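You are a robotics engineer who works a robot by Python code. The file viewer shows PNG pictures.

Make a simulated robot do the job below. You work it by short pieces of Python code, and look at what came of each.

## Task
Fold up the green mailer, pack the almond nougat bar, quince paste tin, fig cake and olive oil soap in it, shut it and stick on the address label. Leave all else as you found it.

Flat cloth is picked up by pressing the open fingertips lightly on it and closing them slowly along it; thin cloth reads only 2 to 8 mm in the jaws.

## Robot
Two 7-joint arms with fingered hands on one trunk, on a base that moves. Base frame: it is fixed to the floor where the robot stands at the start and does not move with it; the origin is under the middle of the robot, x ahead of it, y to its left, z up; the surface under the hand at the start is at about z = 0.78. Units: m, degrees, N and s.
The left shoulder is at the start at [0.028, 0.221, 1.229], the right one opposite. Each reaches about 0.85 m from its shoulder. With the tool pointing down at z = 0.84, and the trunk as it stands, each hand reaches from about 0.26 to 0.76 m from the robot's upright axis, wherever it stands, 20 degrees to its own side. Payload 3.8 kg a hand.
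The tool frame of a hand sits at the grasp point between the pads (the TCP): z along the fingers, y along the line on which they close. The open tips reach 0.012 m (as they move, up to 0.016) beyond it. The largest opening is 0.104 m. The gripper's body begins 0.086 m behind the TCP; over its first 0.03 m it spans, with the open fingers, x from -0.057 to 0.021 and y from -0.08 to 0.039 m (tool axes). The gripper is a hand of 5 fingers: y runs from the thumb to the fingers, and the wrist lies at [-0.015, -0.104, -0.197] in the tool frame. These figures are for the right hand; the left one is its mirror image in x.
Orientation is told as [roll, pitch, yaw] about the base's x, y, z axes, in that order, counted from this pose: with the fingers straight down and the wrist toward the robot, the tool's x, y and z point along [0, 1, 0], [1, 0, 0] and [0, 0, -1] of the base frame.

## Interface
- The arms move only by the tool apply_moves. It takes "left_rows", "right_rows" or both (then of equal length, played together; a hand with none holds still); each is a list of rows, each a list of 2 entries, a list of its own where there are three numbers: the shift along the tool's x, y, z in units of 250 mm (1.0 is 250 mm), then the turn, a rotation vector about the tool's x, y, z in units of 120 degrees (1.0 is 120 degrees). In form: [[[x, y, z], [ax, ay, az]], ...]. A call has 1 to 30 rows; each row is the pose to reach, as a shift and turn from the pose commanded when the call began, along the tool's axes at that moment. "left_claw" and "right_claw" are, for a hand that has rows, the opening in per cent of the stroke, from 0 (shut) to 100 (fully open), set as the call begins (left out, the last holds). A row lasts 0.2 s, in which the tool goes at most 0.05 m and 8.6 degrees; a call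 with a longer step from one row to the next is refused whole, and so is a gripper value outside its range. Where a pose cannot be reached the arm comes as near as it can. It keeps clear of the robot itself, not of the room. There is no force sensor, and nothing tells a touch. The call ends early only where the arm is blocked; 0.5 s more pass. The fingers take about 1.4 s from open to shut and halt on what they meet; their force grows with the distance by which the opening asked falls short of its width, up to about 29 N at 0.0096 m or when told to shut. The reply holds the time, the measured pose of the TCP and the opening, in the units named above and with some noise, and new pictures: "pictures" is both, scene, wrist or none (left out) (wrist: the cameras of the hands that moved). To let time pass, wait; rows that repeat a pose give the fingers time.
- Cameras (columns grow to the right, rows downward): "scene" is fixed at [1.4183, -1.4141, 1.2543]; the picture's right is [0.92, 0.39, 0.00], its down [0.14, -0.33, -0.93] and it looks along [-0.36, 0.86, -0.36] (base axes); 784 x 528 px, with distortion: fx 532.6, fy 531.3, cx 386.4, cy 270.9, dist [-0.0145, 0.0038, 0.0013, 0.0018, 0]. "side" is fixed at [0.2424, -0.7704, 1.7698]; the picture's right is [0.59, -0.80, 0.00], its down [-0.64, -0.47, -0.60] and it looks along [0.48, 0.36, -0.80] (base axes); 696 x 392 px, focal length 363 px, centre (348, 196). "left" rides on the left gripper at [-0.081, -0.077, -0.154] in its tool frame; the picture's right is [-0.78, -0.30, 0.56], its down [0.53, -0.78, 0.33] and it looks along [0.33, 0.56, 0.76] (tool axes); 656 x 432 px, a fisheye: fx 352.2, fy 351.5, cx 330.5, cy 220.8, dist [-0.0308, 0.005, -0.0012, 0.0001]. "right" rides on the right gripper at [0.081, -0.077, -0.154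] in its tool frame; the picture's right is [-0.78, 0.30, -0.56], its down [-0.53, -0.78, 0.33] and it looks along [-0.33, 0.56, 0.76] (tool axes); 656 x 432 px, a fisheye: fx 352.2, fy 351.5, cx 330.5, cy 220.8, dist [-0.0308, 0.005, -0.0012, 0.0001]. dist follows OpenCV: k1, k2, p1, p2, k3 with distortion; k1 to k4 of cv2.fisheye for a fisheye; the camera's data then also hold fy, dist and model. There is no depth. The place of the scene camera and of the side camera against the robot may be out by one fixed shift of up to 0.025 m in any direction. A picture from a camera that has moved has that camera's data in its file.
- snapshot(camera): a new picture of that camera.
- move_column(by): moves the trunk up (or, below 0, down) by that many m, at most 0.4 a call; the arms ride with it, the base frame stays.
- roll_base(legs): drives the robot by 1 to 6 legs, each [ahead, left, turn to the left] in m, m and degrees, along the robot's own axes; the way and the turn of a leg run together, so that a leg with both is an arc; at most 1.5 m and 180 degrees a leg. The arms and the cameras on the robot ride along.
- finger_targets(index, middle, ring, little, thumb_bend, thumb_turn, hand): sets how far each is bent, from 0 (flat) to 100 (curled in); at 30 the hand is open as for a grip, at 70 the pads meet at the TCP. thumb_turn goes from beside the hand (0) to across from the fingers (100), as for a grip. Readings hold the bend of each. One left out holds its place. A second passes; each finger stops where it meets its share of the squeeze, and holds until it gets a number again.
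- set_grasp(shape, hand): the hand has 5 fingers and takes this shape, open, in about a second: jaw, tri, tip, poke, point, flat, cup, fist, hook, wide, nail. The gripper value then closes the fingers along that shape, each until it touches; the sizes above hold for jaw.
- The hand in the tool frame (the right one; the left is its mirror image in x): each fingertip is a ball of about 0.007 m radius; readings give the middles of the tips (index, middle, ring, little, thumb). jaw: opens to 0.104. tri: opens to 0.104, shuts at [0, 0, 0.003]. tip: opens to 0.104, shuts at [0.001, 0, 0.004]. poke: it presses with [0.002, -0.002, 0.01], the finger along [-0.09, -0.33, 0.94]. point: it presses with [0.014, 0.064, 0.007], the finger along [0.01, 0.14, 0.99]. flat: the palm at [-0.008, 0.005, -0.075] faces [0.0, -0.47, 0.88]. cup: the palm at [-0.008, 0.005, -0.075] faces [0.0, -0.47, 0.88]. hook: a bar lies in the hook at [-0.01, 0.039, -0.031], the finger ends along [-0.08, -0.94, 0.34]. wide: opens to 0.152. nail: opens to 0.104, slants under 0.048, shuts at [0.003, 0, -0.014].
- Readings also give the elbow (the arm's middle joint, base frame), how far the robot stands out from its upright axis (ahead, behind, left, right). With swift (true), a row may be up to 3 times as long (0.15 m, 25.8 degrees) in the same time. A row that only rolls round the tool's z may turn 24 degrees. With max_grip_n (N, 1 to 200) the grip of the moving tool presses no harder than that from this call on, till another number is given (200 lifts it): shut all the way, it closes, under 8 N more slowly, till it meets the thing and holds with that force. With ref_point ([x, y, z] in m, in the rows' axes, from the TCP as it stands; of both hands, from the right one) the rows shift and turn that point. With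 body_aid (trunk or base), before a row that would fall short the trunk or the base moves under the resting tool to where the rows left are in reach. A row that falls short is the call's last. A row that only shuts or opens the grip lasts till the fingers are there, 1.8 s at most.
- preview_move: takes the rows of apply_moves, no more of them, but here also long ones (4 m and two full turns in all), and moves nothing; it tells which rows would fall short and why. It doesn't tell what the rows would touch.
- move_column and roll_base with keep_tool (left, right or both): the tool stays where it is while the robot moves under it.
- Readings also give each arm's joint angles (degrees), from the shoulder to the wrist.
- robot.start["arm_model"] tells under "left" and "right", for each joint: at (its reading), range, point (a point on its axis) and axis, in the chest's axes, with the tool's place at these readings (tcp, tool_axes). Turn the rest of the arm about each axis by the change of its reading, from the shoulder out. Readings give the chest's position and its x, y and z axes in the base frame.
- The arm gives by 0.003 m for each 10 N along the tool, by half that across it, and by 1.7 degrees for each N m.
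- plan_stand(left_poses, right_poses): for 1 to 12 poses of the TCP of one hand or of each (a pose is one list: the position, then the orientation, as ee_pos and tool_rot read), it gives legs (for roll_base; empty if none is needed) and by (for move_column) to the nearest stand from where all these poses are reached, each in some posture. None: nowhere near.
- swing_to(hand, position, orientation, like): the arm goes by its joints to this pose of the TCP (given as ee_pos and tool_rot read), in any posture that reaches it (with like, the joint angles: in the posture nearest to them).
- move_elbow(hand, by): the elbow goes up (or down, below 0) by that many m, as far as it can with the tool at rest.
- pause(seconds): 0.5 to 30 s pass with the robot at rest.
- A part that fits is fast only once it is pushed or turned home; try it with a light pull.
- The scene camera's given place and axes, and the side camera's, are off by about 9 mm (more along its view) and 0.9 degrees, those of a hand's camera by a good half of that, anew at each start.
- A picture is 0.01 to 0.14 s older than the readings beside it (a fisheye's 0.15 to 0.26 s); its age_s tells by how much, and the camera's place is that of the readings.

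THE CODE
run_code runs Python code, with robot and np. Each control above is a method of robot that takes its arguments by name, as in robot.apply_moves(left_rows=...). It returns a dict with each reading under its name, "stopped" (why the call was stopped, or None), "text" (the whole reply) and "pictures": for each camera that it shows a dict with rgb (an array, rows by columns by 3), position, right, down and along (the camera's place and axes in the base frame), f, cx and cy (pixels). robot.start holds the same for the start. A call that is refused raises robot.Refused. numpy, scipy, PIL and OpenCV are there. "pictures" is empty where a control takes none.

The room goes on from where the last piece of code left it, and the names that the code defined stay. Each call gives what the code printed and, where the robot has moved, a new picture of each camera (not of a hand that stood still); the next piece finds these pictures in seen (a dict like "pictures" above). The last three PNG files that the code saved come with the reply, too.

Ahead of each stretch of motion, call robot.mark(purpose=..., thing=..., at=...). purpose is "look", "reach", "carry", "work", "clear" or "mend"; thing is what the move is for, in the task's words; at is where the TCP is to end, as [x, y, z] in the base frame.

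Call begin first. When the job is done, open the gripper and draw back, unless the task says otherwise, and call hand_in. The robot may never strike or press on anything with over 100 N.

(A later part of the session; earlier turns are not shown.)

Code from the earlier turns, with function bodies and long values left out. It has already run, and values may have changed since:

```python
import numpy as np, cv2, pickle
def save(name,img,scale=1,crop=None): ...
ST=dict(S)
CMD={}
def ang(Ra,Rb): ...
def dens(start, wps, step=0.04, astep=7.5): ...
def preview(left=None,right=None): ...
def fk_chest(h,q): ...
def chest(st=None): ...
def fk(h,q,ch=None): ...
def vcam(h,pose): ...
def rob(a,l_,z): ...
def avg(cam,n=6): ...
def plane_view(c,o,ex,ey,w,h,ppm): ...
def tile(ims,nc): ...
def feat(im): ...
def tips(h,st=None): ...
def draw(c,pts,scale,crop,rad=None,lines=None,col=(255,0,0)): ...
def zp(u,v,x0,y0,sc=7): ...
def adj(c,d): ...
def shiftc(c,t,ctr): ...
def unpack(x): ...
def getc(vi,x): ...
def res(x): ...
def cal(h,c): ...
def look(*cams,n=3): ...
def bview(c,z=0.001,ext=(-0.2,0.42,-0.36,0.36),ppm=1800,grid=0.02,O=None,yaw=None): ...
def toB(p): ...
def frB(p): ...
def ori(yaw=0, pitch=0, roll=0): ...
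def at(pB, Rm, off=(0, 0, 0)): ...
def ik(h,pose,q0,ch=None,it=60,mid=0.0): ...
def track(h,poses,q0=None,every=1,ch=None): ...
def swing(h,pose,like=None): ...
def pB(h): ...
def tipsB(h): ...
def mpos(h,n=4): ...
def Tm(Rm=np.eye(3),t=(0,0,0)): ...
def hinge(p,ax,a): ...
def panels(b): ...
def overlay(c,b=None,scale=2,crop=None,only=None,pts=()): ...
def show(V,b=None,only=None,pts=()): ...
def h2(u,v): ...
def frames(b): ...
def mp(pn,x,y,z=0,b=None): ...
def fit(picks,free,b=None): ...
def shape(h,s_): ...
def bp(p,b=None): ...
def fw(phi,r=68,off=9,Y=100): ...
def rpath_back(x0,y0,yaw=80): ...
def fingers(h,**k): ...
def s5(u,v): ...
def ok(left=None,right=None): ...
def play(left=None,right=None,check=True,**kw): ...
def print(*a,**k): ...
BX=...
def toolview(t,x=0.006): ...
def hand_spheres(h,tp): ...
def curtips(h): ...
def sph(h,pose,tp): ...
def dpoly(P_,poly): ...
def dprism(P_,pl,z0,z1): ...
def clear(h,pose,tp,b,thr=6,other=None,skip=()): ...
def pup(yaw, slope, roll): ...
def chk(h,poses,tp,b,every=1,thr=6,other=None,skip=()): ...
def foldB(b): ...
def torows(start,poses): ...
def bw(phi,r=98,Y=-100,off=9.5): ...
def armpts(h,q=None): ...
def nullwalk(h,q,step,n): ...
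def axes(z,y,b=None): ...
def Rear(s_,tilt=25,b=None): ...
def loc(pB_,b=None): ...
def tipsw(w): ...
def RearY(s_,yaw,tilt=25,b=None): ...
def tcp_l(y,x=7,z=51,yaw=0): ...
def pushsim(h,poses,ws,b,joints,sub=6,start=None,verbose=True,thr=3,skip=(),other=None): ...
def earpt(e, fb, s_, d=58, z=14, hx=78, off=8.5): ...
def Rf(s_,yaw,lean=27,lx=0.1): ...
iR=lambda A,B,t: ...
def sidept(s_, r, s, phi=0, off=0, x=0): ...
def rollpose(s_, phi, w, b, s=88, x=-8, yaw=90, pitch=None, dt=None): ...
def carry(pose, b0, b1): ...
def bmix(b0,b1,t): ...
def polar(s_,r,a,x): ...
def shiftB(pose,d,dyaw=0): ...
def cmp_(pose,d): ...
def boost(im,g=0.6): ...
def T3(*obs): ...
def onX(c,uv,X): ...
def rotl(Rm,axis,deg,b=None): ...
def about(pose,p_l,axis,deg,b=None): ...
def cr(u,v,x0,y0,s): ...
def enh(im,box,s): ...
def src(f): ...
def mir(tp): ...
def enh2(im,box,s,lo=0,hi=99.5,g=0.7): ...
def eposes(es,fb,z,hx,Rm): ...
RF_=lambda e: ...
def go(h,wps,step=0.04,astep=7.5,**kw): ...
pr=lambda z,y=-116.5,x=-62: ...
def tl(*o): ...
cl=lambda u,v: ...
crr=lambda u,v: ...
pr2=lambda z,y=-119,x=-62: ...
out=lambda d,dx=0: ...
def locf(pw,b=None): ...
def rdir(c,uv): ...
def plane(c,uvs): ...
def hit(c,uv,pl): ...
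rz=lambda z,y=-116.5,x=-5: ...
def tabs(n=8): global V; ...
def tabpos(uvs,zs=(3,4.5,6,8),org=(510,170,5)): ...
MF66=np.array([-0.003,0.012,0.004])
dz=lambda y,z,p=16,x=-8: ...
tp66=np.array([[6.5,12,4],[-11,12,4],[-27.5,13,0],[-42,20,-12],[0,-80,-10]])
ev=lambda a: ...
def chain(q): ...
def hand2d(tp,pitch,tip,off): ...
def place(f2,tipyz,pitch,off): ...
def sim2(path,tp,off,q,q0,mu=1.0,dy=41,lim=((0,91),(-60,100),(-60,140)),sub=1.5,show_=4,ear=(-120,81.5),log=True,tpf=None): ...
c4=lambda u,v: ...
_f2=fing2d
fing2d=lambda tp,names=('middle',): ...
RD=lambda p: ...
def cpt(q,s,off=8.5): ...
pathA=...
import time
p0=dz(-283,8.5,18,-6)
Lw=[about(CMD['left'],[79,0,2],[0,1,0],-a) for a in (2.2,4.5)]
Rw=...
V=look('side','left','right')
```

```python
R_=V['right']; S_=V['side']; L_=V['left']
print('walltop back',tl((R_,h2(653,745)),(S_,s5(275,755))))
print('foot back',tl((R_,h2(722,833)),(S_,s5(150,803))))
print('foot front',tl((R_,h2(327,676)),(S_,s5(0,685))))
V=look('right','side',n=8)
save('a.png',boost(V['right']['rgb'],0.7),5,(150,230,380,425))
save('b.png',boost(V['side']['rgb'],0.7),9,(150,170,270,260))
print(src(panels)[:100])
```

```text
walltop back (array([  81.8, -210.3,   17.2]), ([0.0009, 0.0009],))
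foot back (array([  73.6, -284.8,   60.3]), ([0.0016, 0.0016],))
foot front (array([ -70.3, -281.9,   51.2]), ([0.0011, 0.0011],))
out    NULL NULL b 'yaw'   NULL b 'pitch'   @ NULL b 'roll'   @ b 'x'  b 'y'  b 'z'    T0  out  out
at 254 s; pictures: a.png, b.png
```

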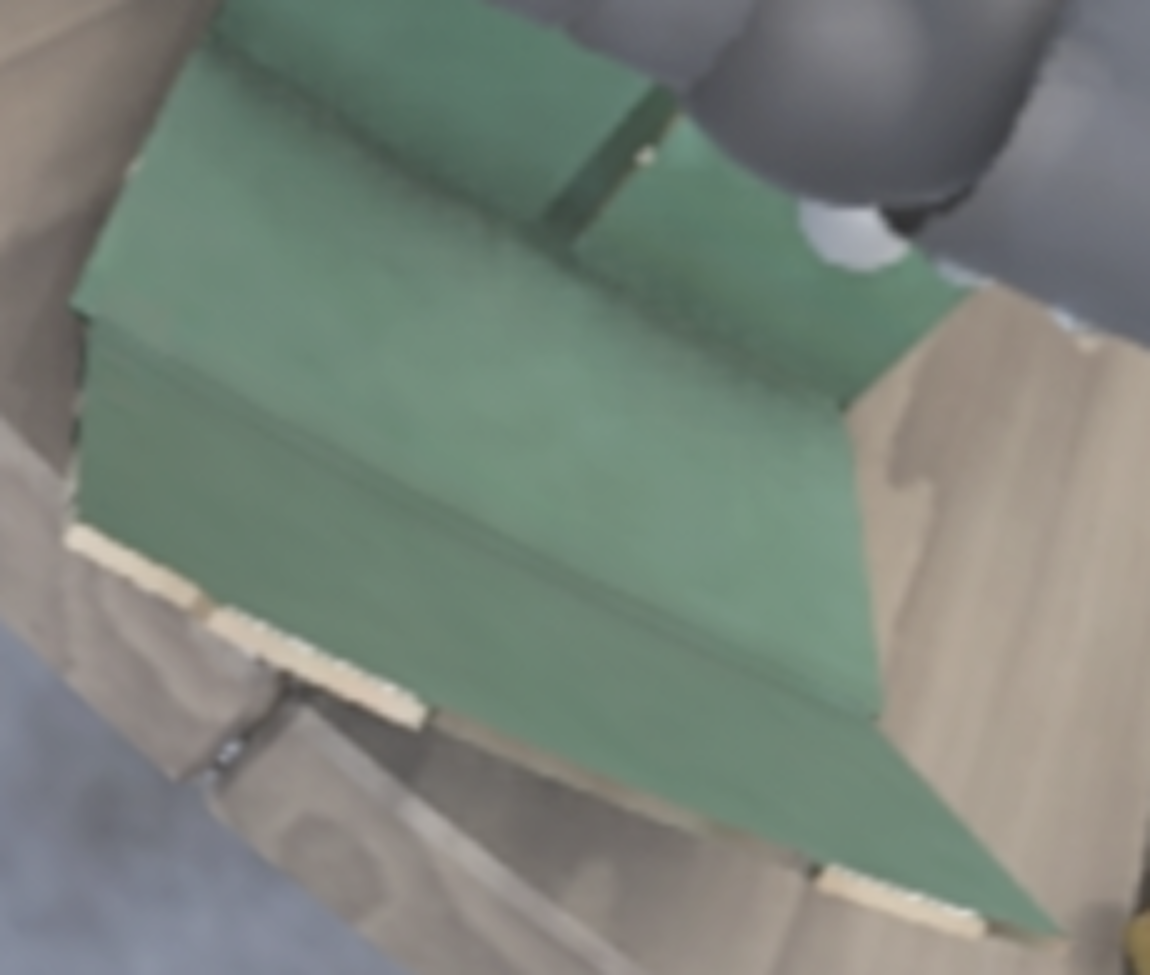

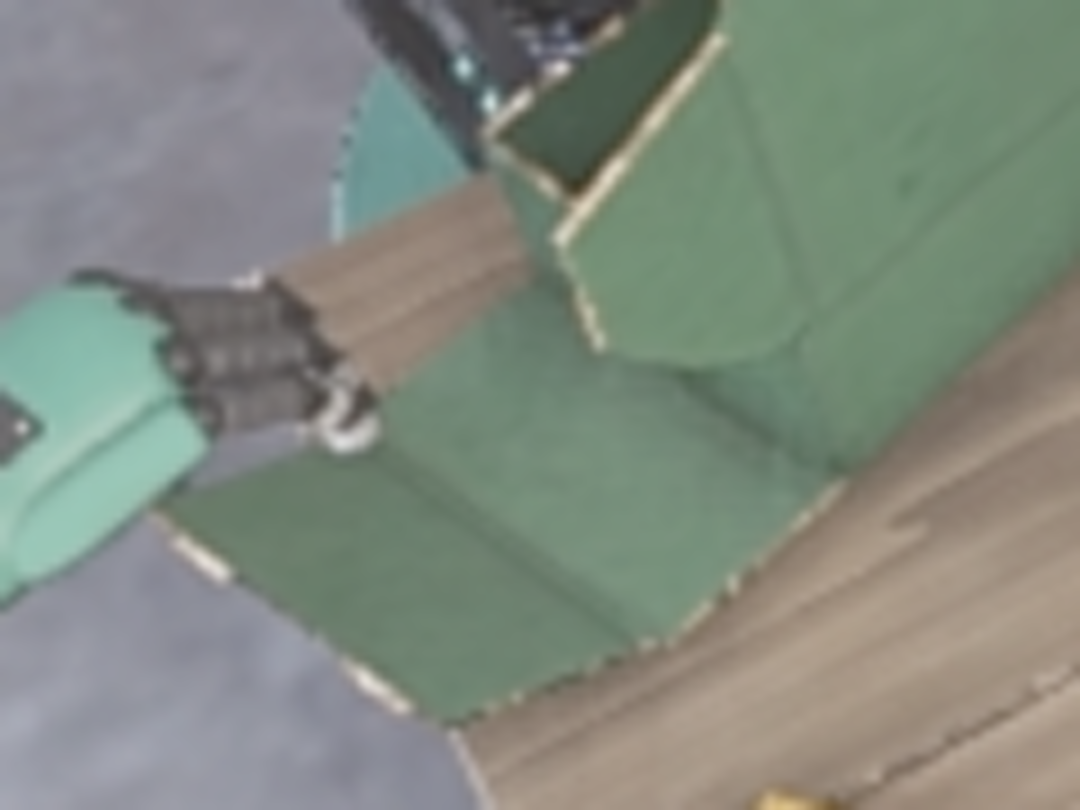

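```python
tp38=tipsw(38); print(tp38)
_f1=fing2d
fing2d=_f2
o38=tp38[1,1:]; print(o38)
Dv=tp38[1,1:]-tp38[4,1:]; print(Dv)
def fromthumb(yt,zt,p):
    c,s_=np.cos(np.radians(p)),np.sin(np.radians(p))
    return (yt+Dv[0]*c+Dv[1]*s_, zt+Dv[0]*s_-Dv[1]*c, p)
pathB=[(-305,38,56),(-280,44,57),(-255,62,58),(-225,86,58),(-190,102,58),(-150,110,58)]+[fromthumb(-131.5,z,p) for z,p in ((66,58),(63,45),(56,30),(46,18),(40,13))]+[(-88,46,10),(-98,38,8),(-106,30,8),(-107.5,26,8)]
o=sim2(pathB,tp38,o38,(9,11,11),(9,11,11),mu=1.0,lim=((0,91),(-60,130),(-60,140)))
```

```text
[[  6.316  24.76    3.848]
 [-11.228  24.76    3.392]
 [-27.348  25.748   0.304]
 [-42.304  26.52  -12.38 ]
 [  0.    -27.012   2.696]]
[24.76   3.392]
[51.772  0.696]
[-305   38   56] q [ 9 11 11] set [ 9 11 11] foot [-283   59] []
[-280   44   57] q [10 12 12] set [ 9 11 11] foot [-280   66] [('le2', 'i', 87, np.float64(0.1))]
[-255   62   58] q [16 18 18] set [ 9 11 11] foot [-260   94] [('le2', 'i', 86, np.float64(0.2)), ('le2', 'i', 80, np.float64(0.2))]
[-225   86   58] q [25 26 24] set [ 9 11 11] foot [-225  121] [('leT', 'i', 46, np.float64(1.4))]
[-190  102   58] q [35 38 35] set [ 9 11 11] foot [-171  134] [('leT', 'i', 45, np.float64(2.4))]
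[-150  110   58] q [56 38 43] set [15 11 11] foot [-112  134] [('leT', 'i', 36, np.float64(4.8)), ('mbT', 'w', 84, np.float64(3.6)), ('mbT', 'r', -5, np.float64(3.5))]
[-103  110   58] q [90 34 30] set [49 11 11] foot [-46 128] [('leT', 'i', 21, np.float64(6.0)), ('mbT', 'w', 64, np.float64(6.7)), ('ear', 'w', 80, np.float64(1.0))]
[-94  99  45] q [90 50 41] set [49 11 11] foot [-36  89] [('leT', 'i', 22, np.float64(4.0)), ('mbT', 'w', 61, np.float64(3.0)), ('ear', 'w', 80, np.float64(5.9))]
[-86  81  30] q [90 76 44] set [49 35 11] foot [-46  48] [('leT', 'i', 29, np.float64(3.6)), ('mbT', 'w', 54, np.float64(4.7)), ('ear', 'w', 80, np.float64(4.1))]
[-82  61  18] q [90 93 45] set [49 52 11] foot [-62  26] [('leT', 'i', 40, np.float64(2.9)), ('mbT', 'w', 44, np.float64(6.1)), ('ear', 'w', 80, np.float64(2.4))]
[-81  51  13] q [90 99 46] set [49 58 11] foot [-69  19] [('leT', 'i', 48, np.float64(2.6)), ('mbT', 'w', 38, np.float64(6.7)), ('ear', 'w', 80, np.float64(1.8))]
[-88  46  10] q [88 98 55] set [49 60 14] foot [-81  14] [('leT', 'i', 49, np.float64(4.5)), ('ear', 'i', 3, np.float64(5.3))]
[-98  38   8] q [ 89 106  62] set [49 65 21] foot [-100    6] [('leT', 'i', 49, np.float64(3.1)), ('ear', 'i', 2, np.float64(3.0))]
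[-106   30    8] q [ 90 117  61] set [49 76 21] foot [-114    2] [('leT', 'i', 53, np.float64(2.7)), ('ear', 'r', 5, np.float64(1.5)), ('ear', 'i', 1, np.float64(2.2))]
[-108   26    8] q [ 90 118  61] set [49 77 21] foot [-116    2] [('leT', 'i', 57, np.float64(2.6)), ('ear', 'r', 5, np.float64(2.3)), ('ear', 'i', 1, np.float64(1.8))]
at 254 s; pictures: none, as the robot has not moved
```

```python
def dzy(y,z,p,x=-8,yaw=90):
    return at(bp([x,y,z]),ori(BX['yaw']+yaw,p),MF66)
a_=dzy(-283,8.5,18,-6); print(np.round((a_[0]-p0[0])*1000,1),ang(a_[1],p0[1]))
Dv=np.array([59.,2.])
W0=[dzy(-300,116,42,-15,78),dzy(-320,72,50,-25,68),dzy(-308,38,56,-28,64),dzy(-280,44,57,-26,65),dzy(-255,62,58,-24,68),dzy(-225,88,58,-20,72),dzy(-190,106,58,-16,78),dzy(-150,116,58,-12,85),dzy(*fromthumb(-140,66,58),-8,90)]
Ps=dens(CMD['right'],W0,0.035)
print(len(Ps)); preview(right=Ps)
print(track('right',Ps,every=3))
tpx=tp66.copy(); tpx[4]=[0,-47,2]
chk('right',Ps,tpx,dict(BX,sR=9,iR=22),thr=3,skip=('sR','iR','rR'))
```

```text
[0. 0. 0.] 0.0
16
0 [  54   51  -22   55  127 -109  -90] err 0.0000 elbow [-314. -443.  202.] wrist [  -3. -550.  211.]
3 [  39   52  -13   48  137 -103  -99] err 0.0001 elbow [-352. -449.  175.] wrist [ -72. -611.  112.]
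6 [  28   49   -8   55  143  -96 -102] err 0.0001 elbow [-380. -438.  144.] wrist [ -93. -572.   56.]
9 [ 27  49  -9  68 145 -93 -95] err 0.0000 elbow [-383. -439.  144.] wrist [ -68. -522.   96.]
12 [ 34  46 -15  72 143 -94 -90] err 0.0000 elbow [-358. -426.  141.] wrist [ -32. -467.  119.]
15 [ 39  40 -21  73 139 -95 -88] err 0.0000 elbow [-332. -402.  133.] wrist [  -3. -399.  123.]
[ 39.1387  40.0771 -20.6509  73.0552 139.4422 -95.2491 -87.644 ]
at 254 s; pictures: scene, side
```

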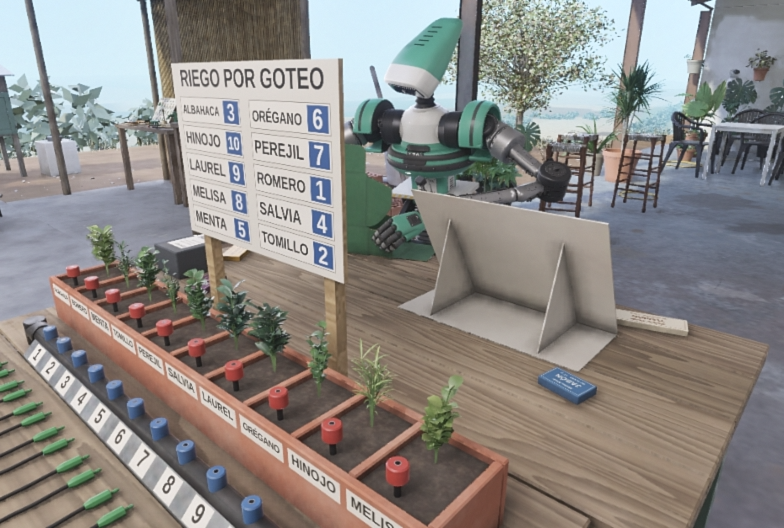

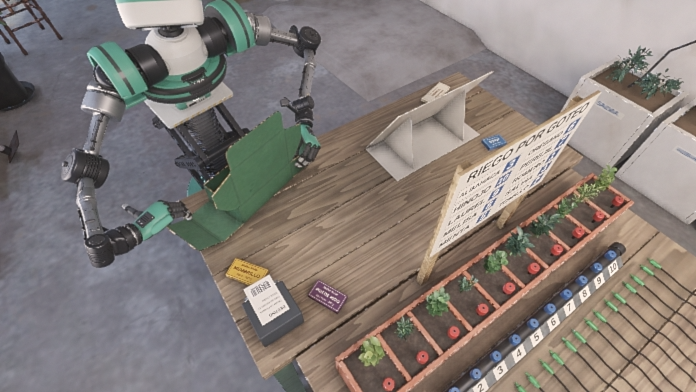

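```python
robot.mark(purpose='reach',thing='green mailer: right side flap',at=[float(v) for v in W0[2][0]])
r=fingers('right',thumb_bend=40,thumb_turn=100)
r=go('right',W0[:3],0.03)
print(ST['right_bend']); print(curtips('right'))
print([np.round(loc(t),1) for t in tipsB('right')])
BX.update(sR=9,iR=22,Bk=90.3)
V=look('side','right')
show(V,BX)
```

```text
[71.0, 66.0, 66.0, 62.0, 42.0, 33.0] [[0.0054, 0.0051, 0.001], [-0.0113, 0.0123, 0.0036], [-0.0278, 0.013, -0.001], [-0.0405, 0.0197, -0.0133], [0.0864, -0.038, -0.0329]]
right t=256.7 pos [ 0.3731 -0.0154  0.8085] err mm [-0.8  3.6 -0.8] ang 0.4 w 0.0376 q [32.2, 49.5, -10.2, 47.3, 142.4, -100.0, -104.0]
[71.0, 66.0, 66.0, 62.0, 43.0, 99.0]
[[  5.4   5.1   1. ]
 [-11.3  12.3   3.6]
 [-27.8  13.   -1. ]
 [-42.   19.8 -13. ]
 [ -0.5 -47.1   3.4]]
[array([ -42. , -310.7,   33.2]), array([ -24.2, -312.6,   37.7]), array([ -11. , -323. ,   40.9]), array([  -1. , -334.8,   53.2]), array([ -48.7, -337.7,  -11.4])]
at 257 s; pictures: scene, right, side, a.png, b.png
```

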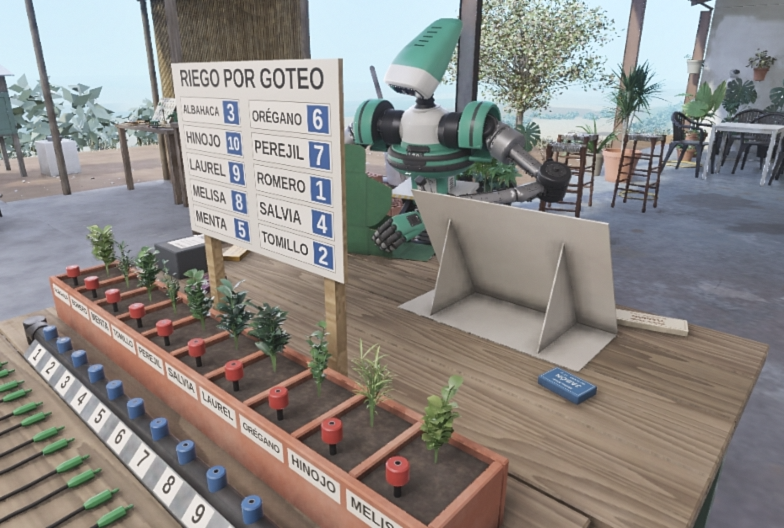

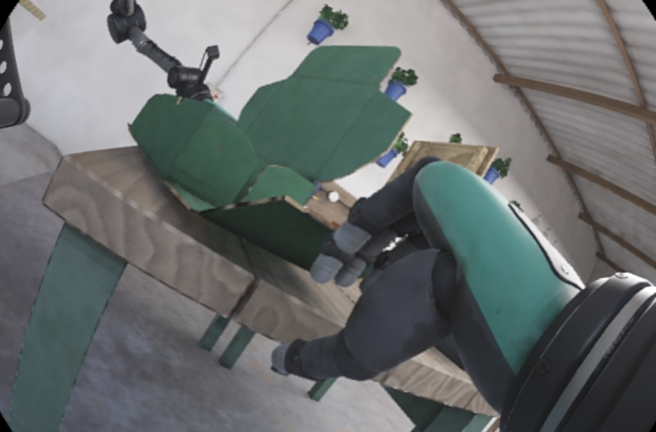

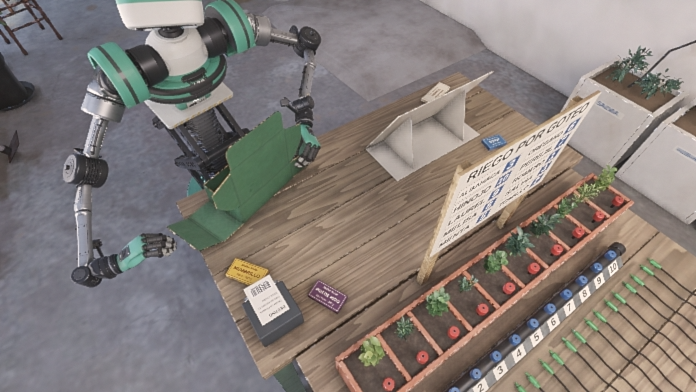

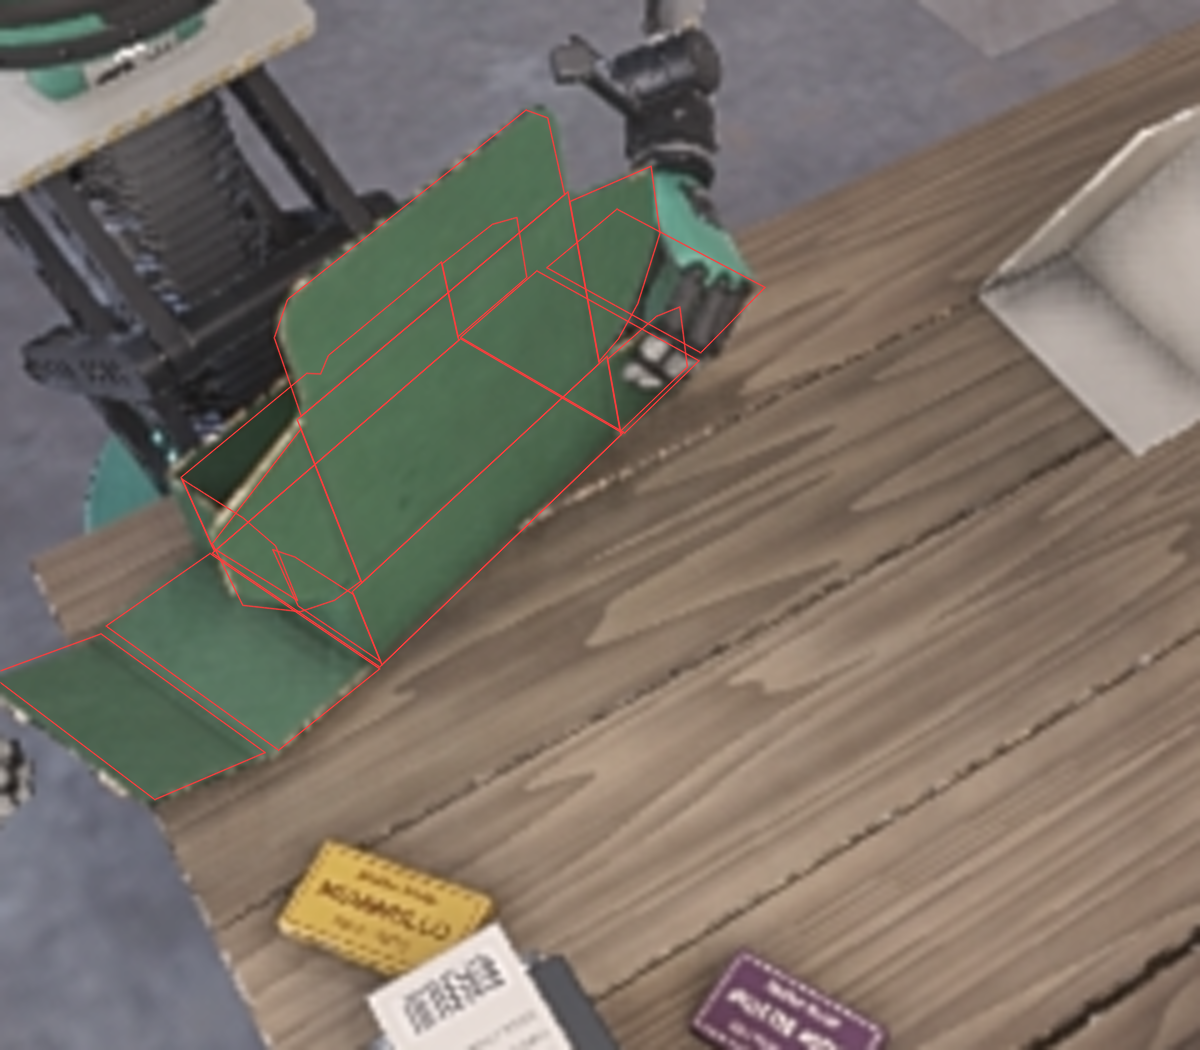

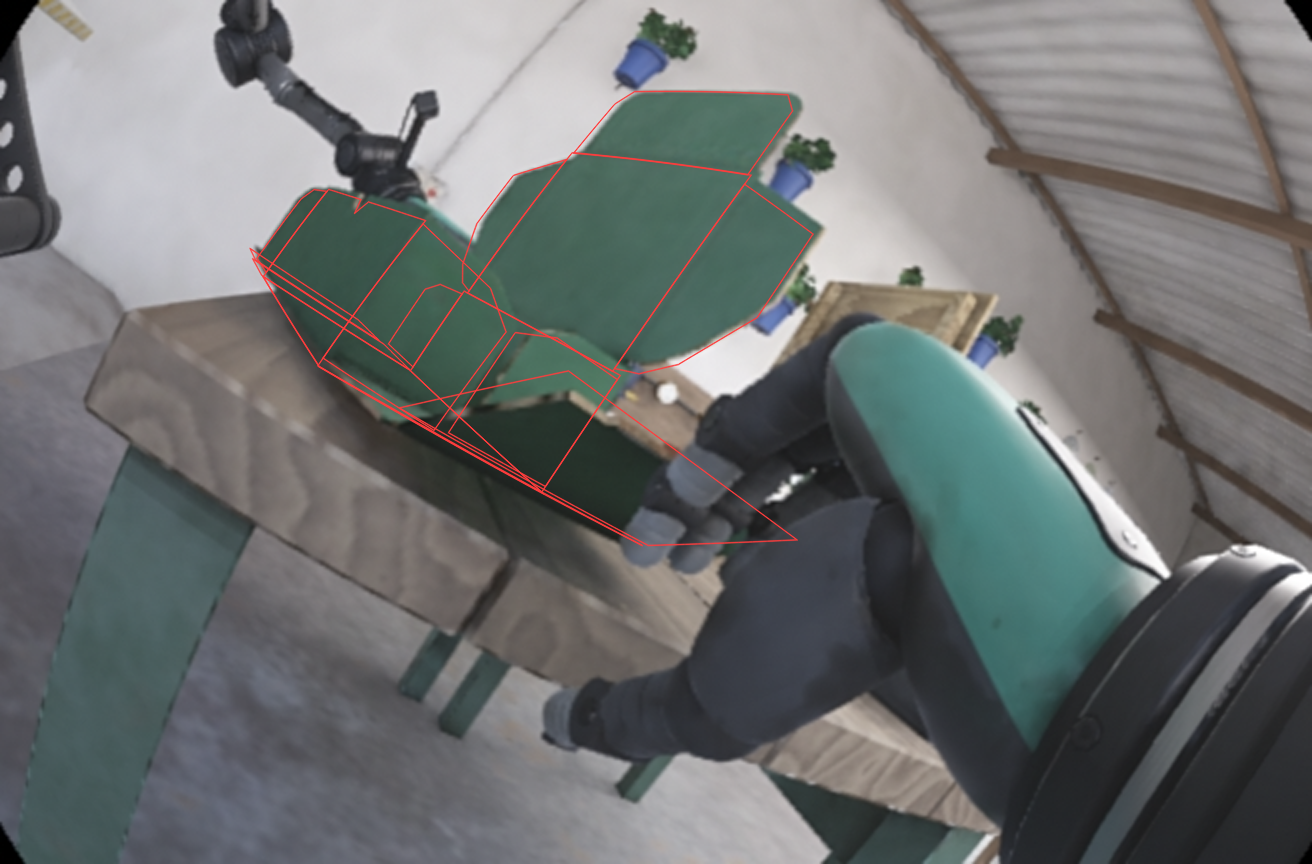

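```python
V=look('side','right',n=8)
R_=V['right']; S_=V['side']
save('a.png',boost(R_['rgb'],0.8),5,(230,30,430,220))
save('b.png',boost(S_['rgb'],0.8),10,(180,100,300,240))
print(tl((R_,h2(822,228)),(S_,s5(210,541))), tl((R_,h2(752,178)),(S_,s5(301,420))))
for k,p in panels(BX).items():
    if k in('dR','iR','eBR'): print(k,np.round([loc(q) for q in p],1))
```

```text
(array([  80.6, -187.6,  213.3]), ([0.0004, 0.0004],)) (array([  80.6, -111.3,  240. ]), ([0.0004, 0.0004],))
eBR [[  79.  -120.     6. ]
 [   3.  -120.     5.6]
 [   2.7 -120.    68.6]
 [  26.6 -120.    79.7]
 [  78.6 -120.    82. ]]
iR [[ -76.  -213.5   17.7]
 [ -74.  -283.    59.4]
 [  74.  -283.    59.4]
 [  76.  -213.5   17.7]]
dR [[  78.6 -112.    87. ]
 [  78.5 -133.    91. ]
 [  78.5 -156.   106. ]
 [  78.2 -186.   148. ]
 [  77.9 -186.   207. ]
 [  77.8 -112.   232. ]]
at 257 s; pictures: a.png, b.png
```

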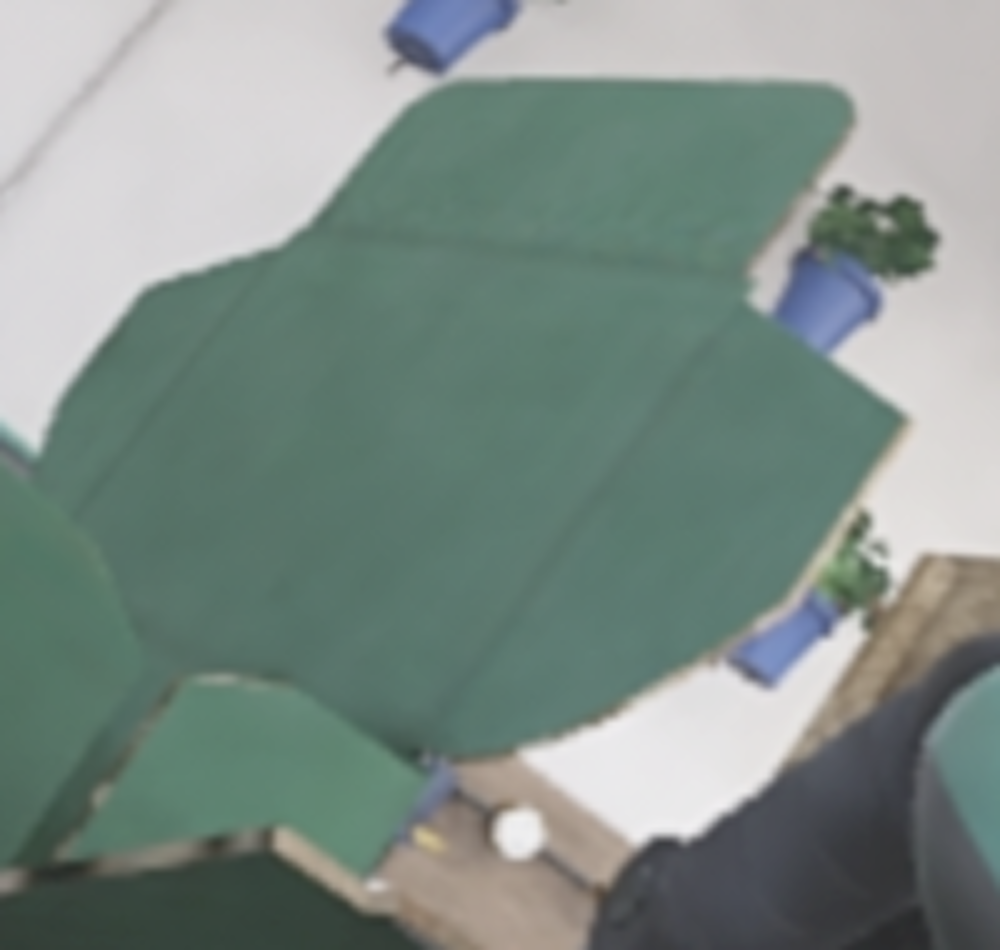

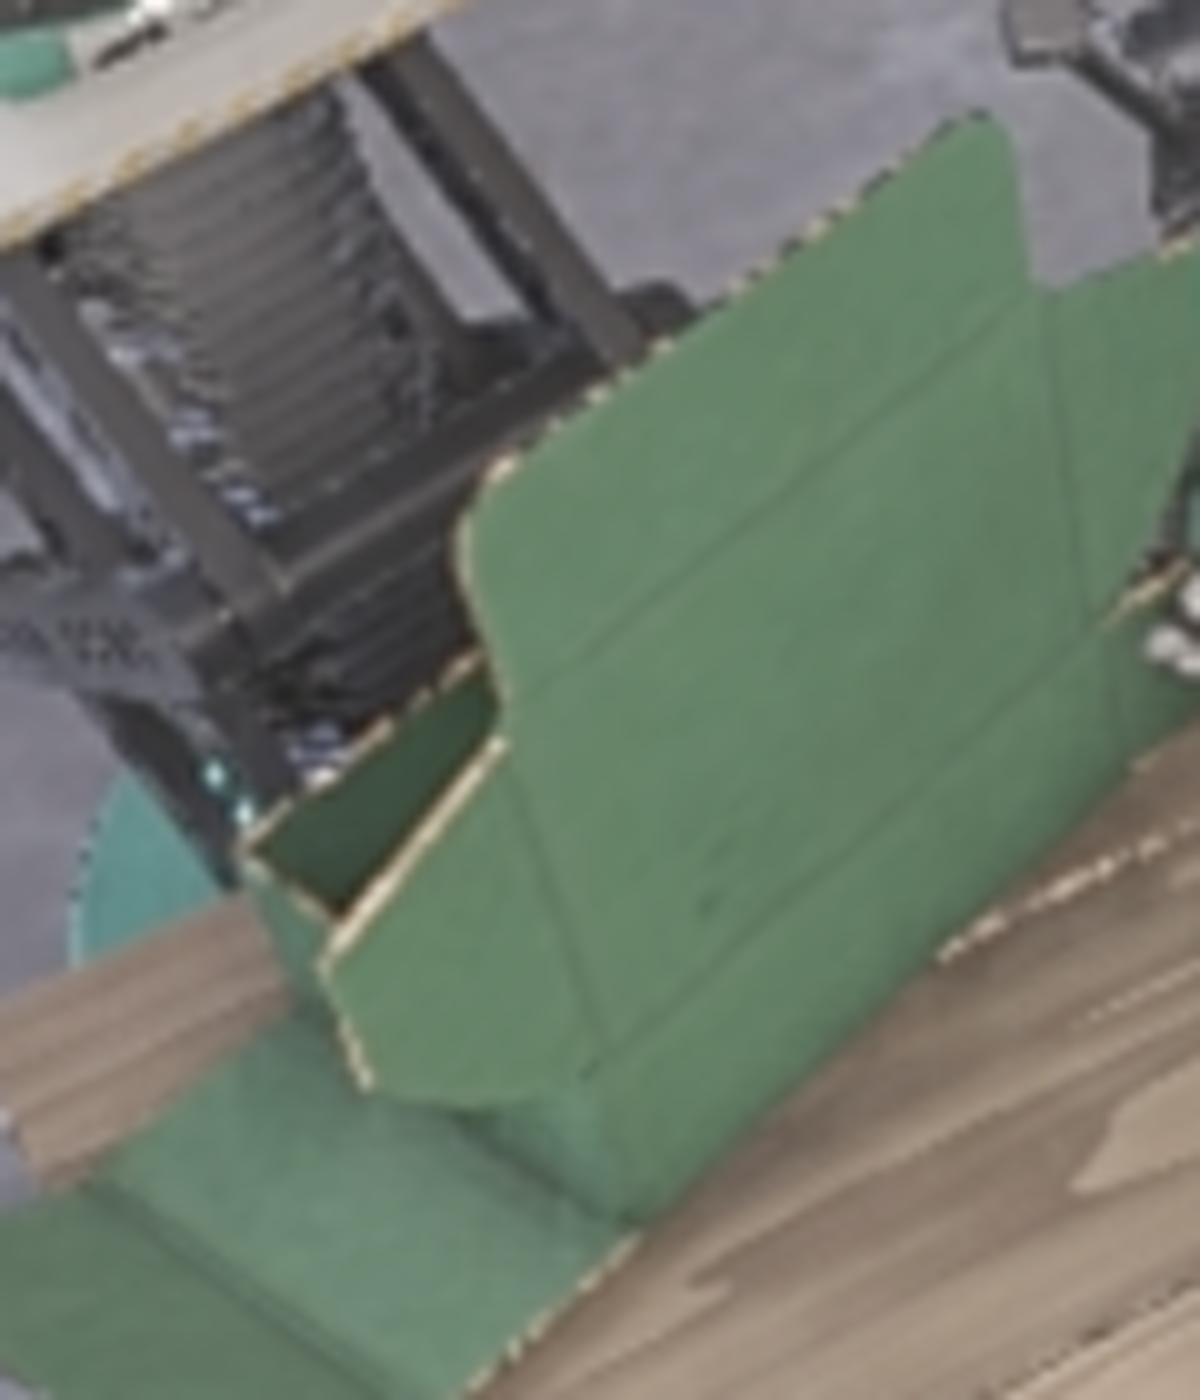

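```python
Dv=np.array([59.3,0.5])
W1=[dzy(-280,44,57,-26,65),dzy(-255,62,58,-22,68),dzy(-225,88,58,-16,73),dzy(-190,106,58,-10,80),dzy(-150,116,58,-4,87),dzy(*fromthumb(-135,66,57),0,90)]
robot.mark(purpose='work',thing='green mailer: raise the right side wall',at=[float(v) for v in W1[-1][0]])
r=fingers('right',index=66)
r=go('right',W1,0.022)
print(ST['right_bend']); print(curtips('right'))
print([np.round(loc(t),1) for t in tipsB('right')])
BX.update(sR=87,iR=62,Bk=90)
V=look('side','left','right')
show(V,BX)
```

```text
[66.0, 66.0, 66.0, 62.0, 42.0, 99.0] [[0.0061, 0.0114, 0.0045], [-0.0113, 0.0123, 0.0036], [-0.0278, 0.013, -0.001], [-0.042, 0.0198, -0.013], [-0.0005, -0.0471, 0.0034]]
right t=260.8 pos [ 0.5778 -0.0449  0.8852] err mm [-0.4  0.7 -1.4] ang 0.3 w 0.0465 q [40.6, 39.6, -21.5, 72.7, 138.2, -94.5, -87.2]
[66.0, 65.0, 66.0, 62.0, 41.0, 100.0]
[[  6.2  13.    4. ]
 [-11.7  13.3   3.9]
 [-27.8  13.   -1. ]
 [-42.   19.8 -13. ]
 [  1.5 -48.9   2.3]]
[array([  -9.9, -102.1,  114.9]), array([   8. , -102. ,  115.2]), array([  24.1, -106.4,  117.6]), array([  38.3, -112.8,  129.9]), array([  -5.4, -137.4,   64. ])]
at 261 s; pictures: scene, right, side, a.png, b.png, c.png
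```

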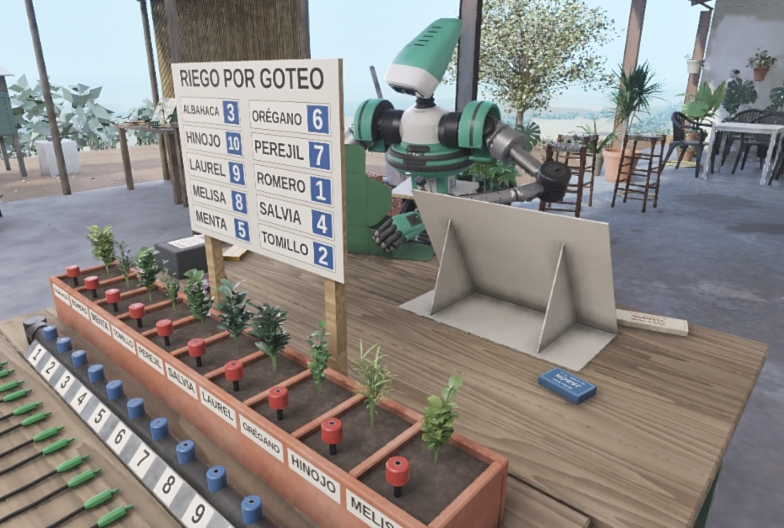

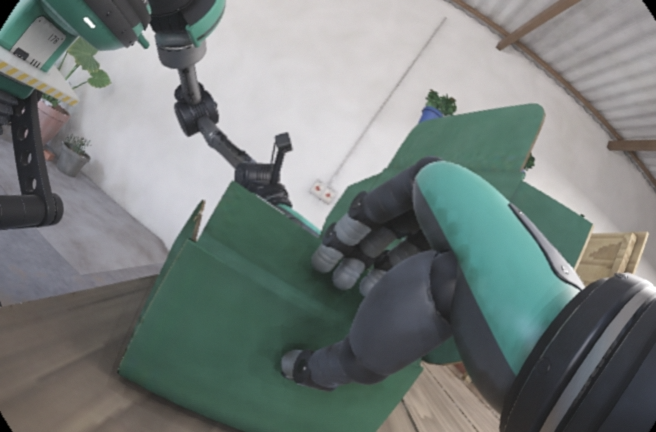

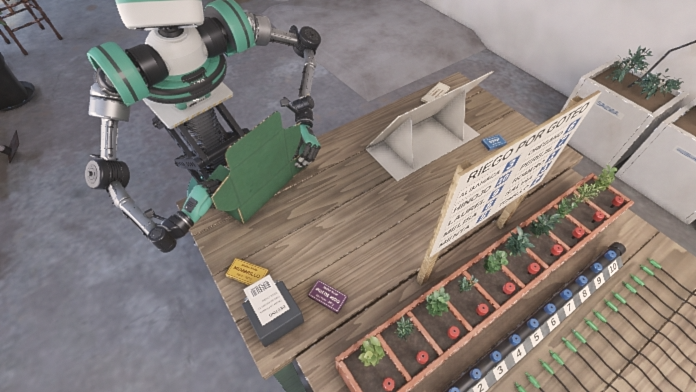

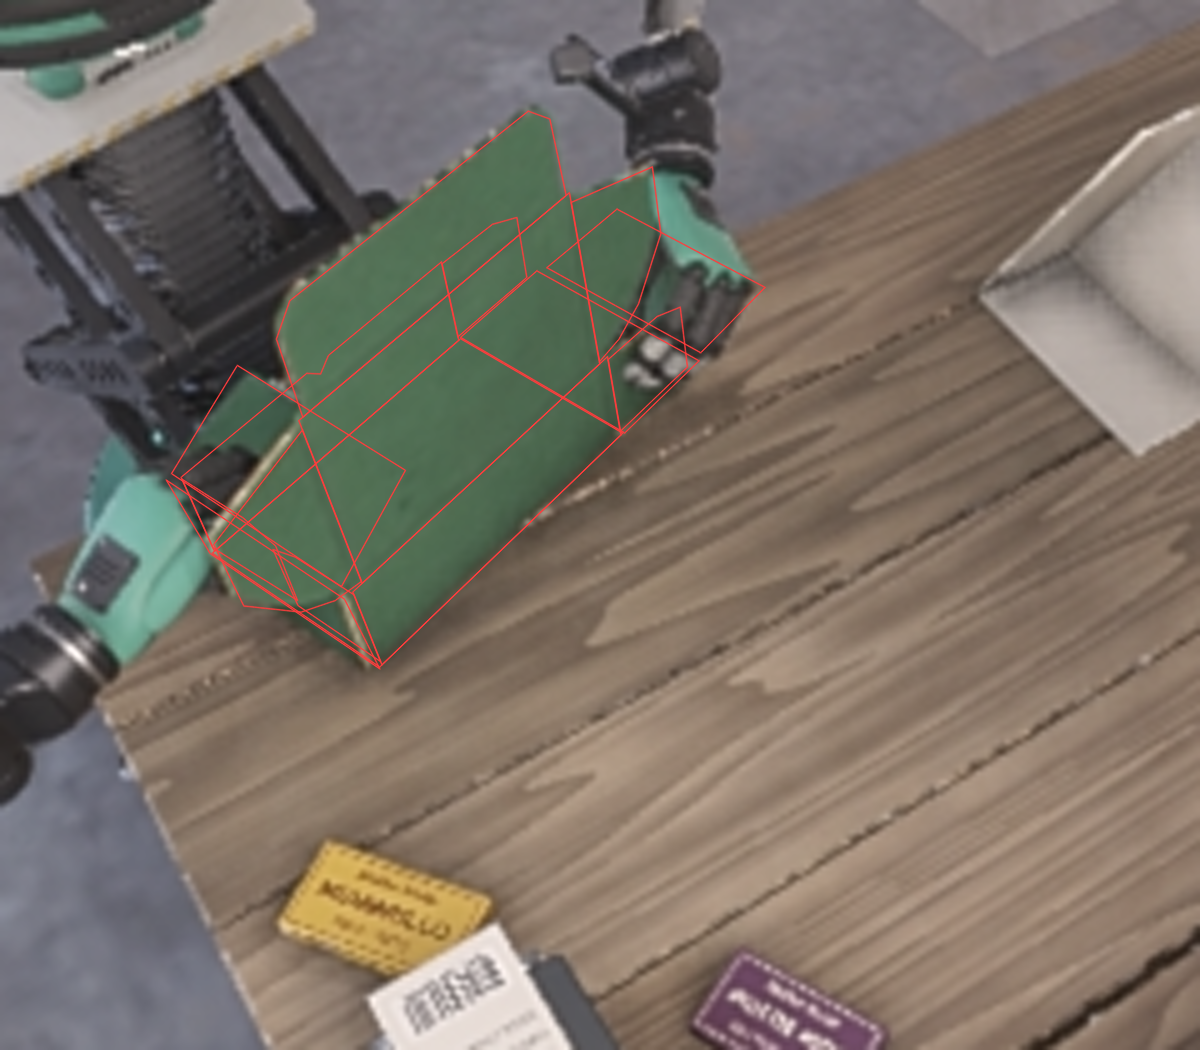

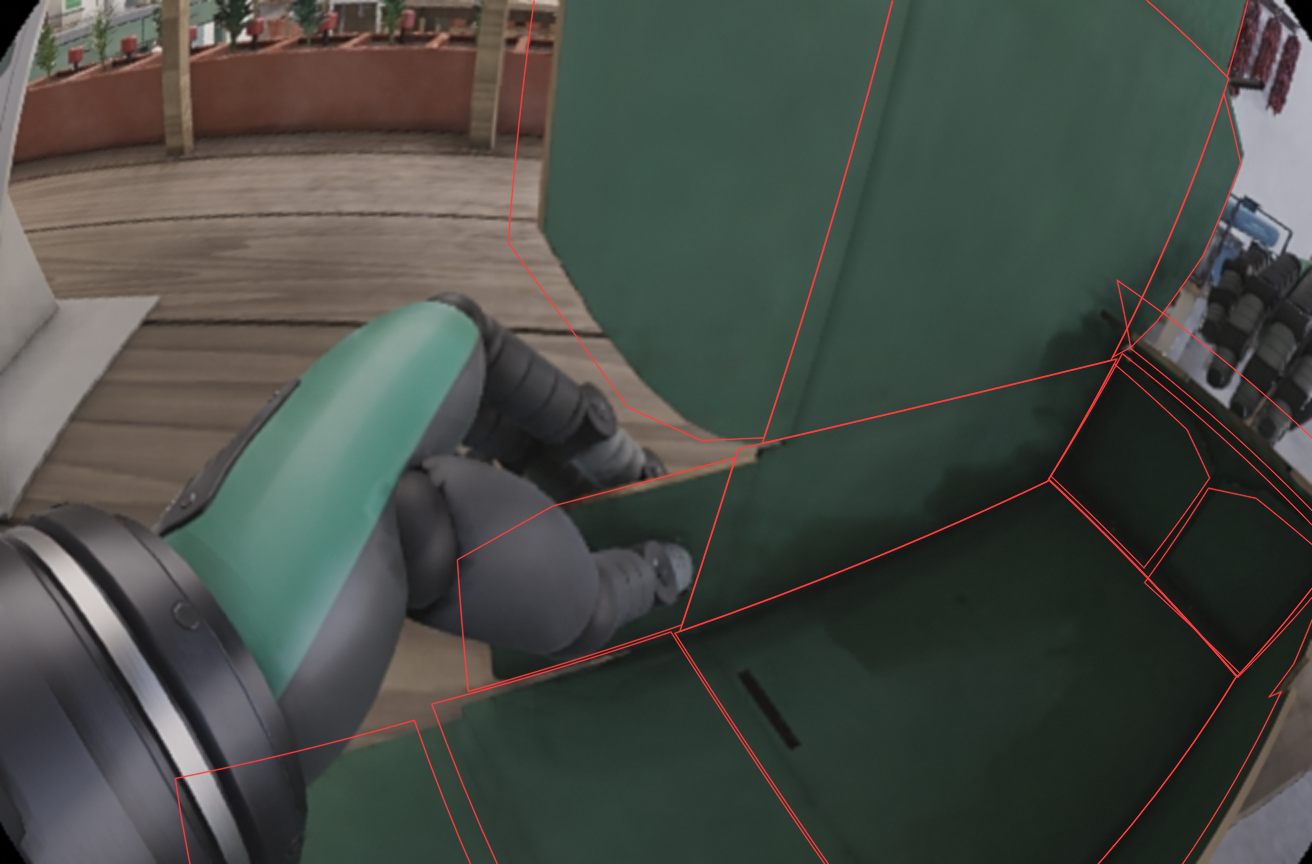

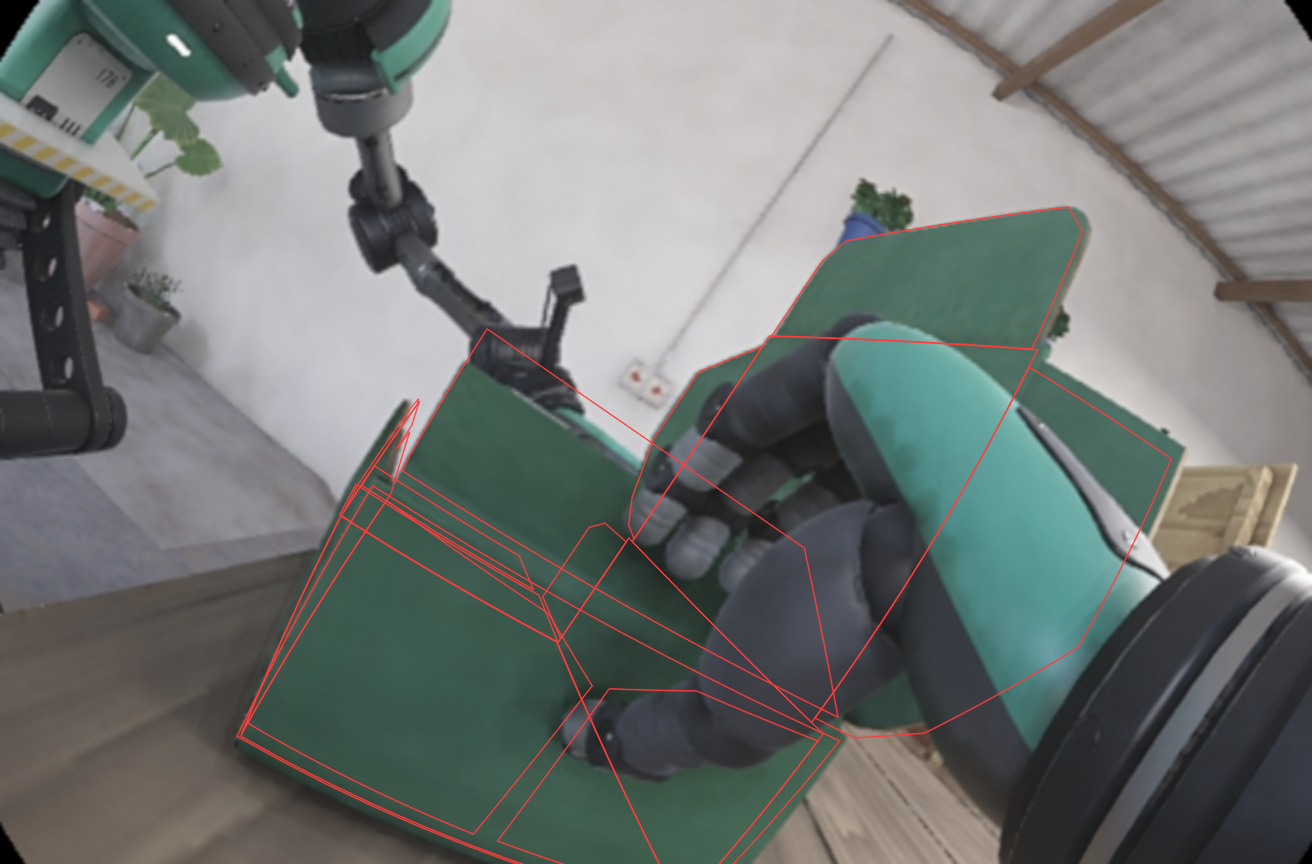

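```python
W2=[dzy(*fromthumb(-129,66,55),0,90),dzy(*fromthumb(-128.5,63,45),0,90),dzy(*fromthumb(-128.5,60,38),0,90)]
robot.mark(purpose='work',thing='green mailer: roll the right inner panel',at=[float(v) for v in W2[-1][0]])
r=go('right',W2,0.012,astep=4)
print(ST['right_bend']); print(curtips('right'))
print([np.round(loc(t),1) for t in tipsB('right')])
BX.update(sR=90,iR=105)
V=look('side','left','right',n=6)
save('a.png',overlay(V['right'],BX,2))
save('b.png',enh2(V['left']['rgb'],(480,130,656,370),5,hi=70))
save('c.png',boost(V['right']['rgb'],0.6),6,(100,130,300,330))
```

```text
right t=262.7 pos [ 0.5937 -0.0432  0.8724] err mm [-3.3  1.9  1.5] ang 0.8 w 0.0488 q [44.0, 45.3, -27.5, 84.3, 125.8, -86.8, -80.2]
[66.0, 68.0, 66.0, 62.0, 40.0, 100.0]
[[  6.2  13.    4. ]
 [ -9.2  10.1   3.8]
 [-27.8  13.   -1. ]
 [-42.   19.8 -13. ]
 [ -2.3 -49.8   2.4]]
[array([-11.1, -83.8,  98.1]), array([  4.3, -86.4,  96.5]), array([ 22.9, -87.2, 102.1]), array([ 37.1, -89.1, 115.7]), array([  -3.1, -134.7,   61.2])]
at 263 s; pictures: scene, right, side, a.png, b.png, c.png
```

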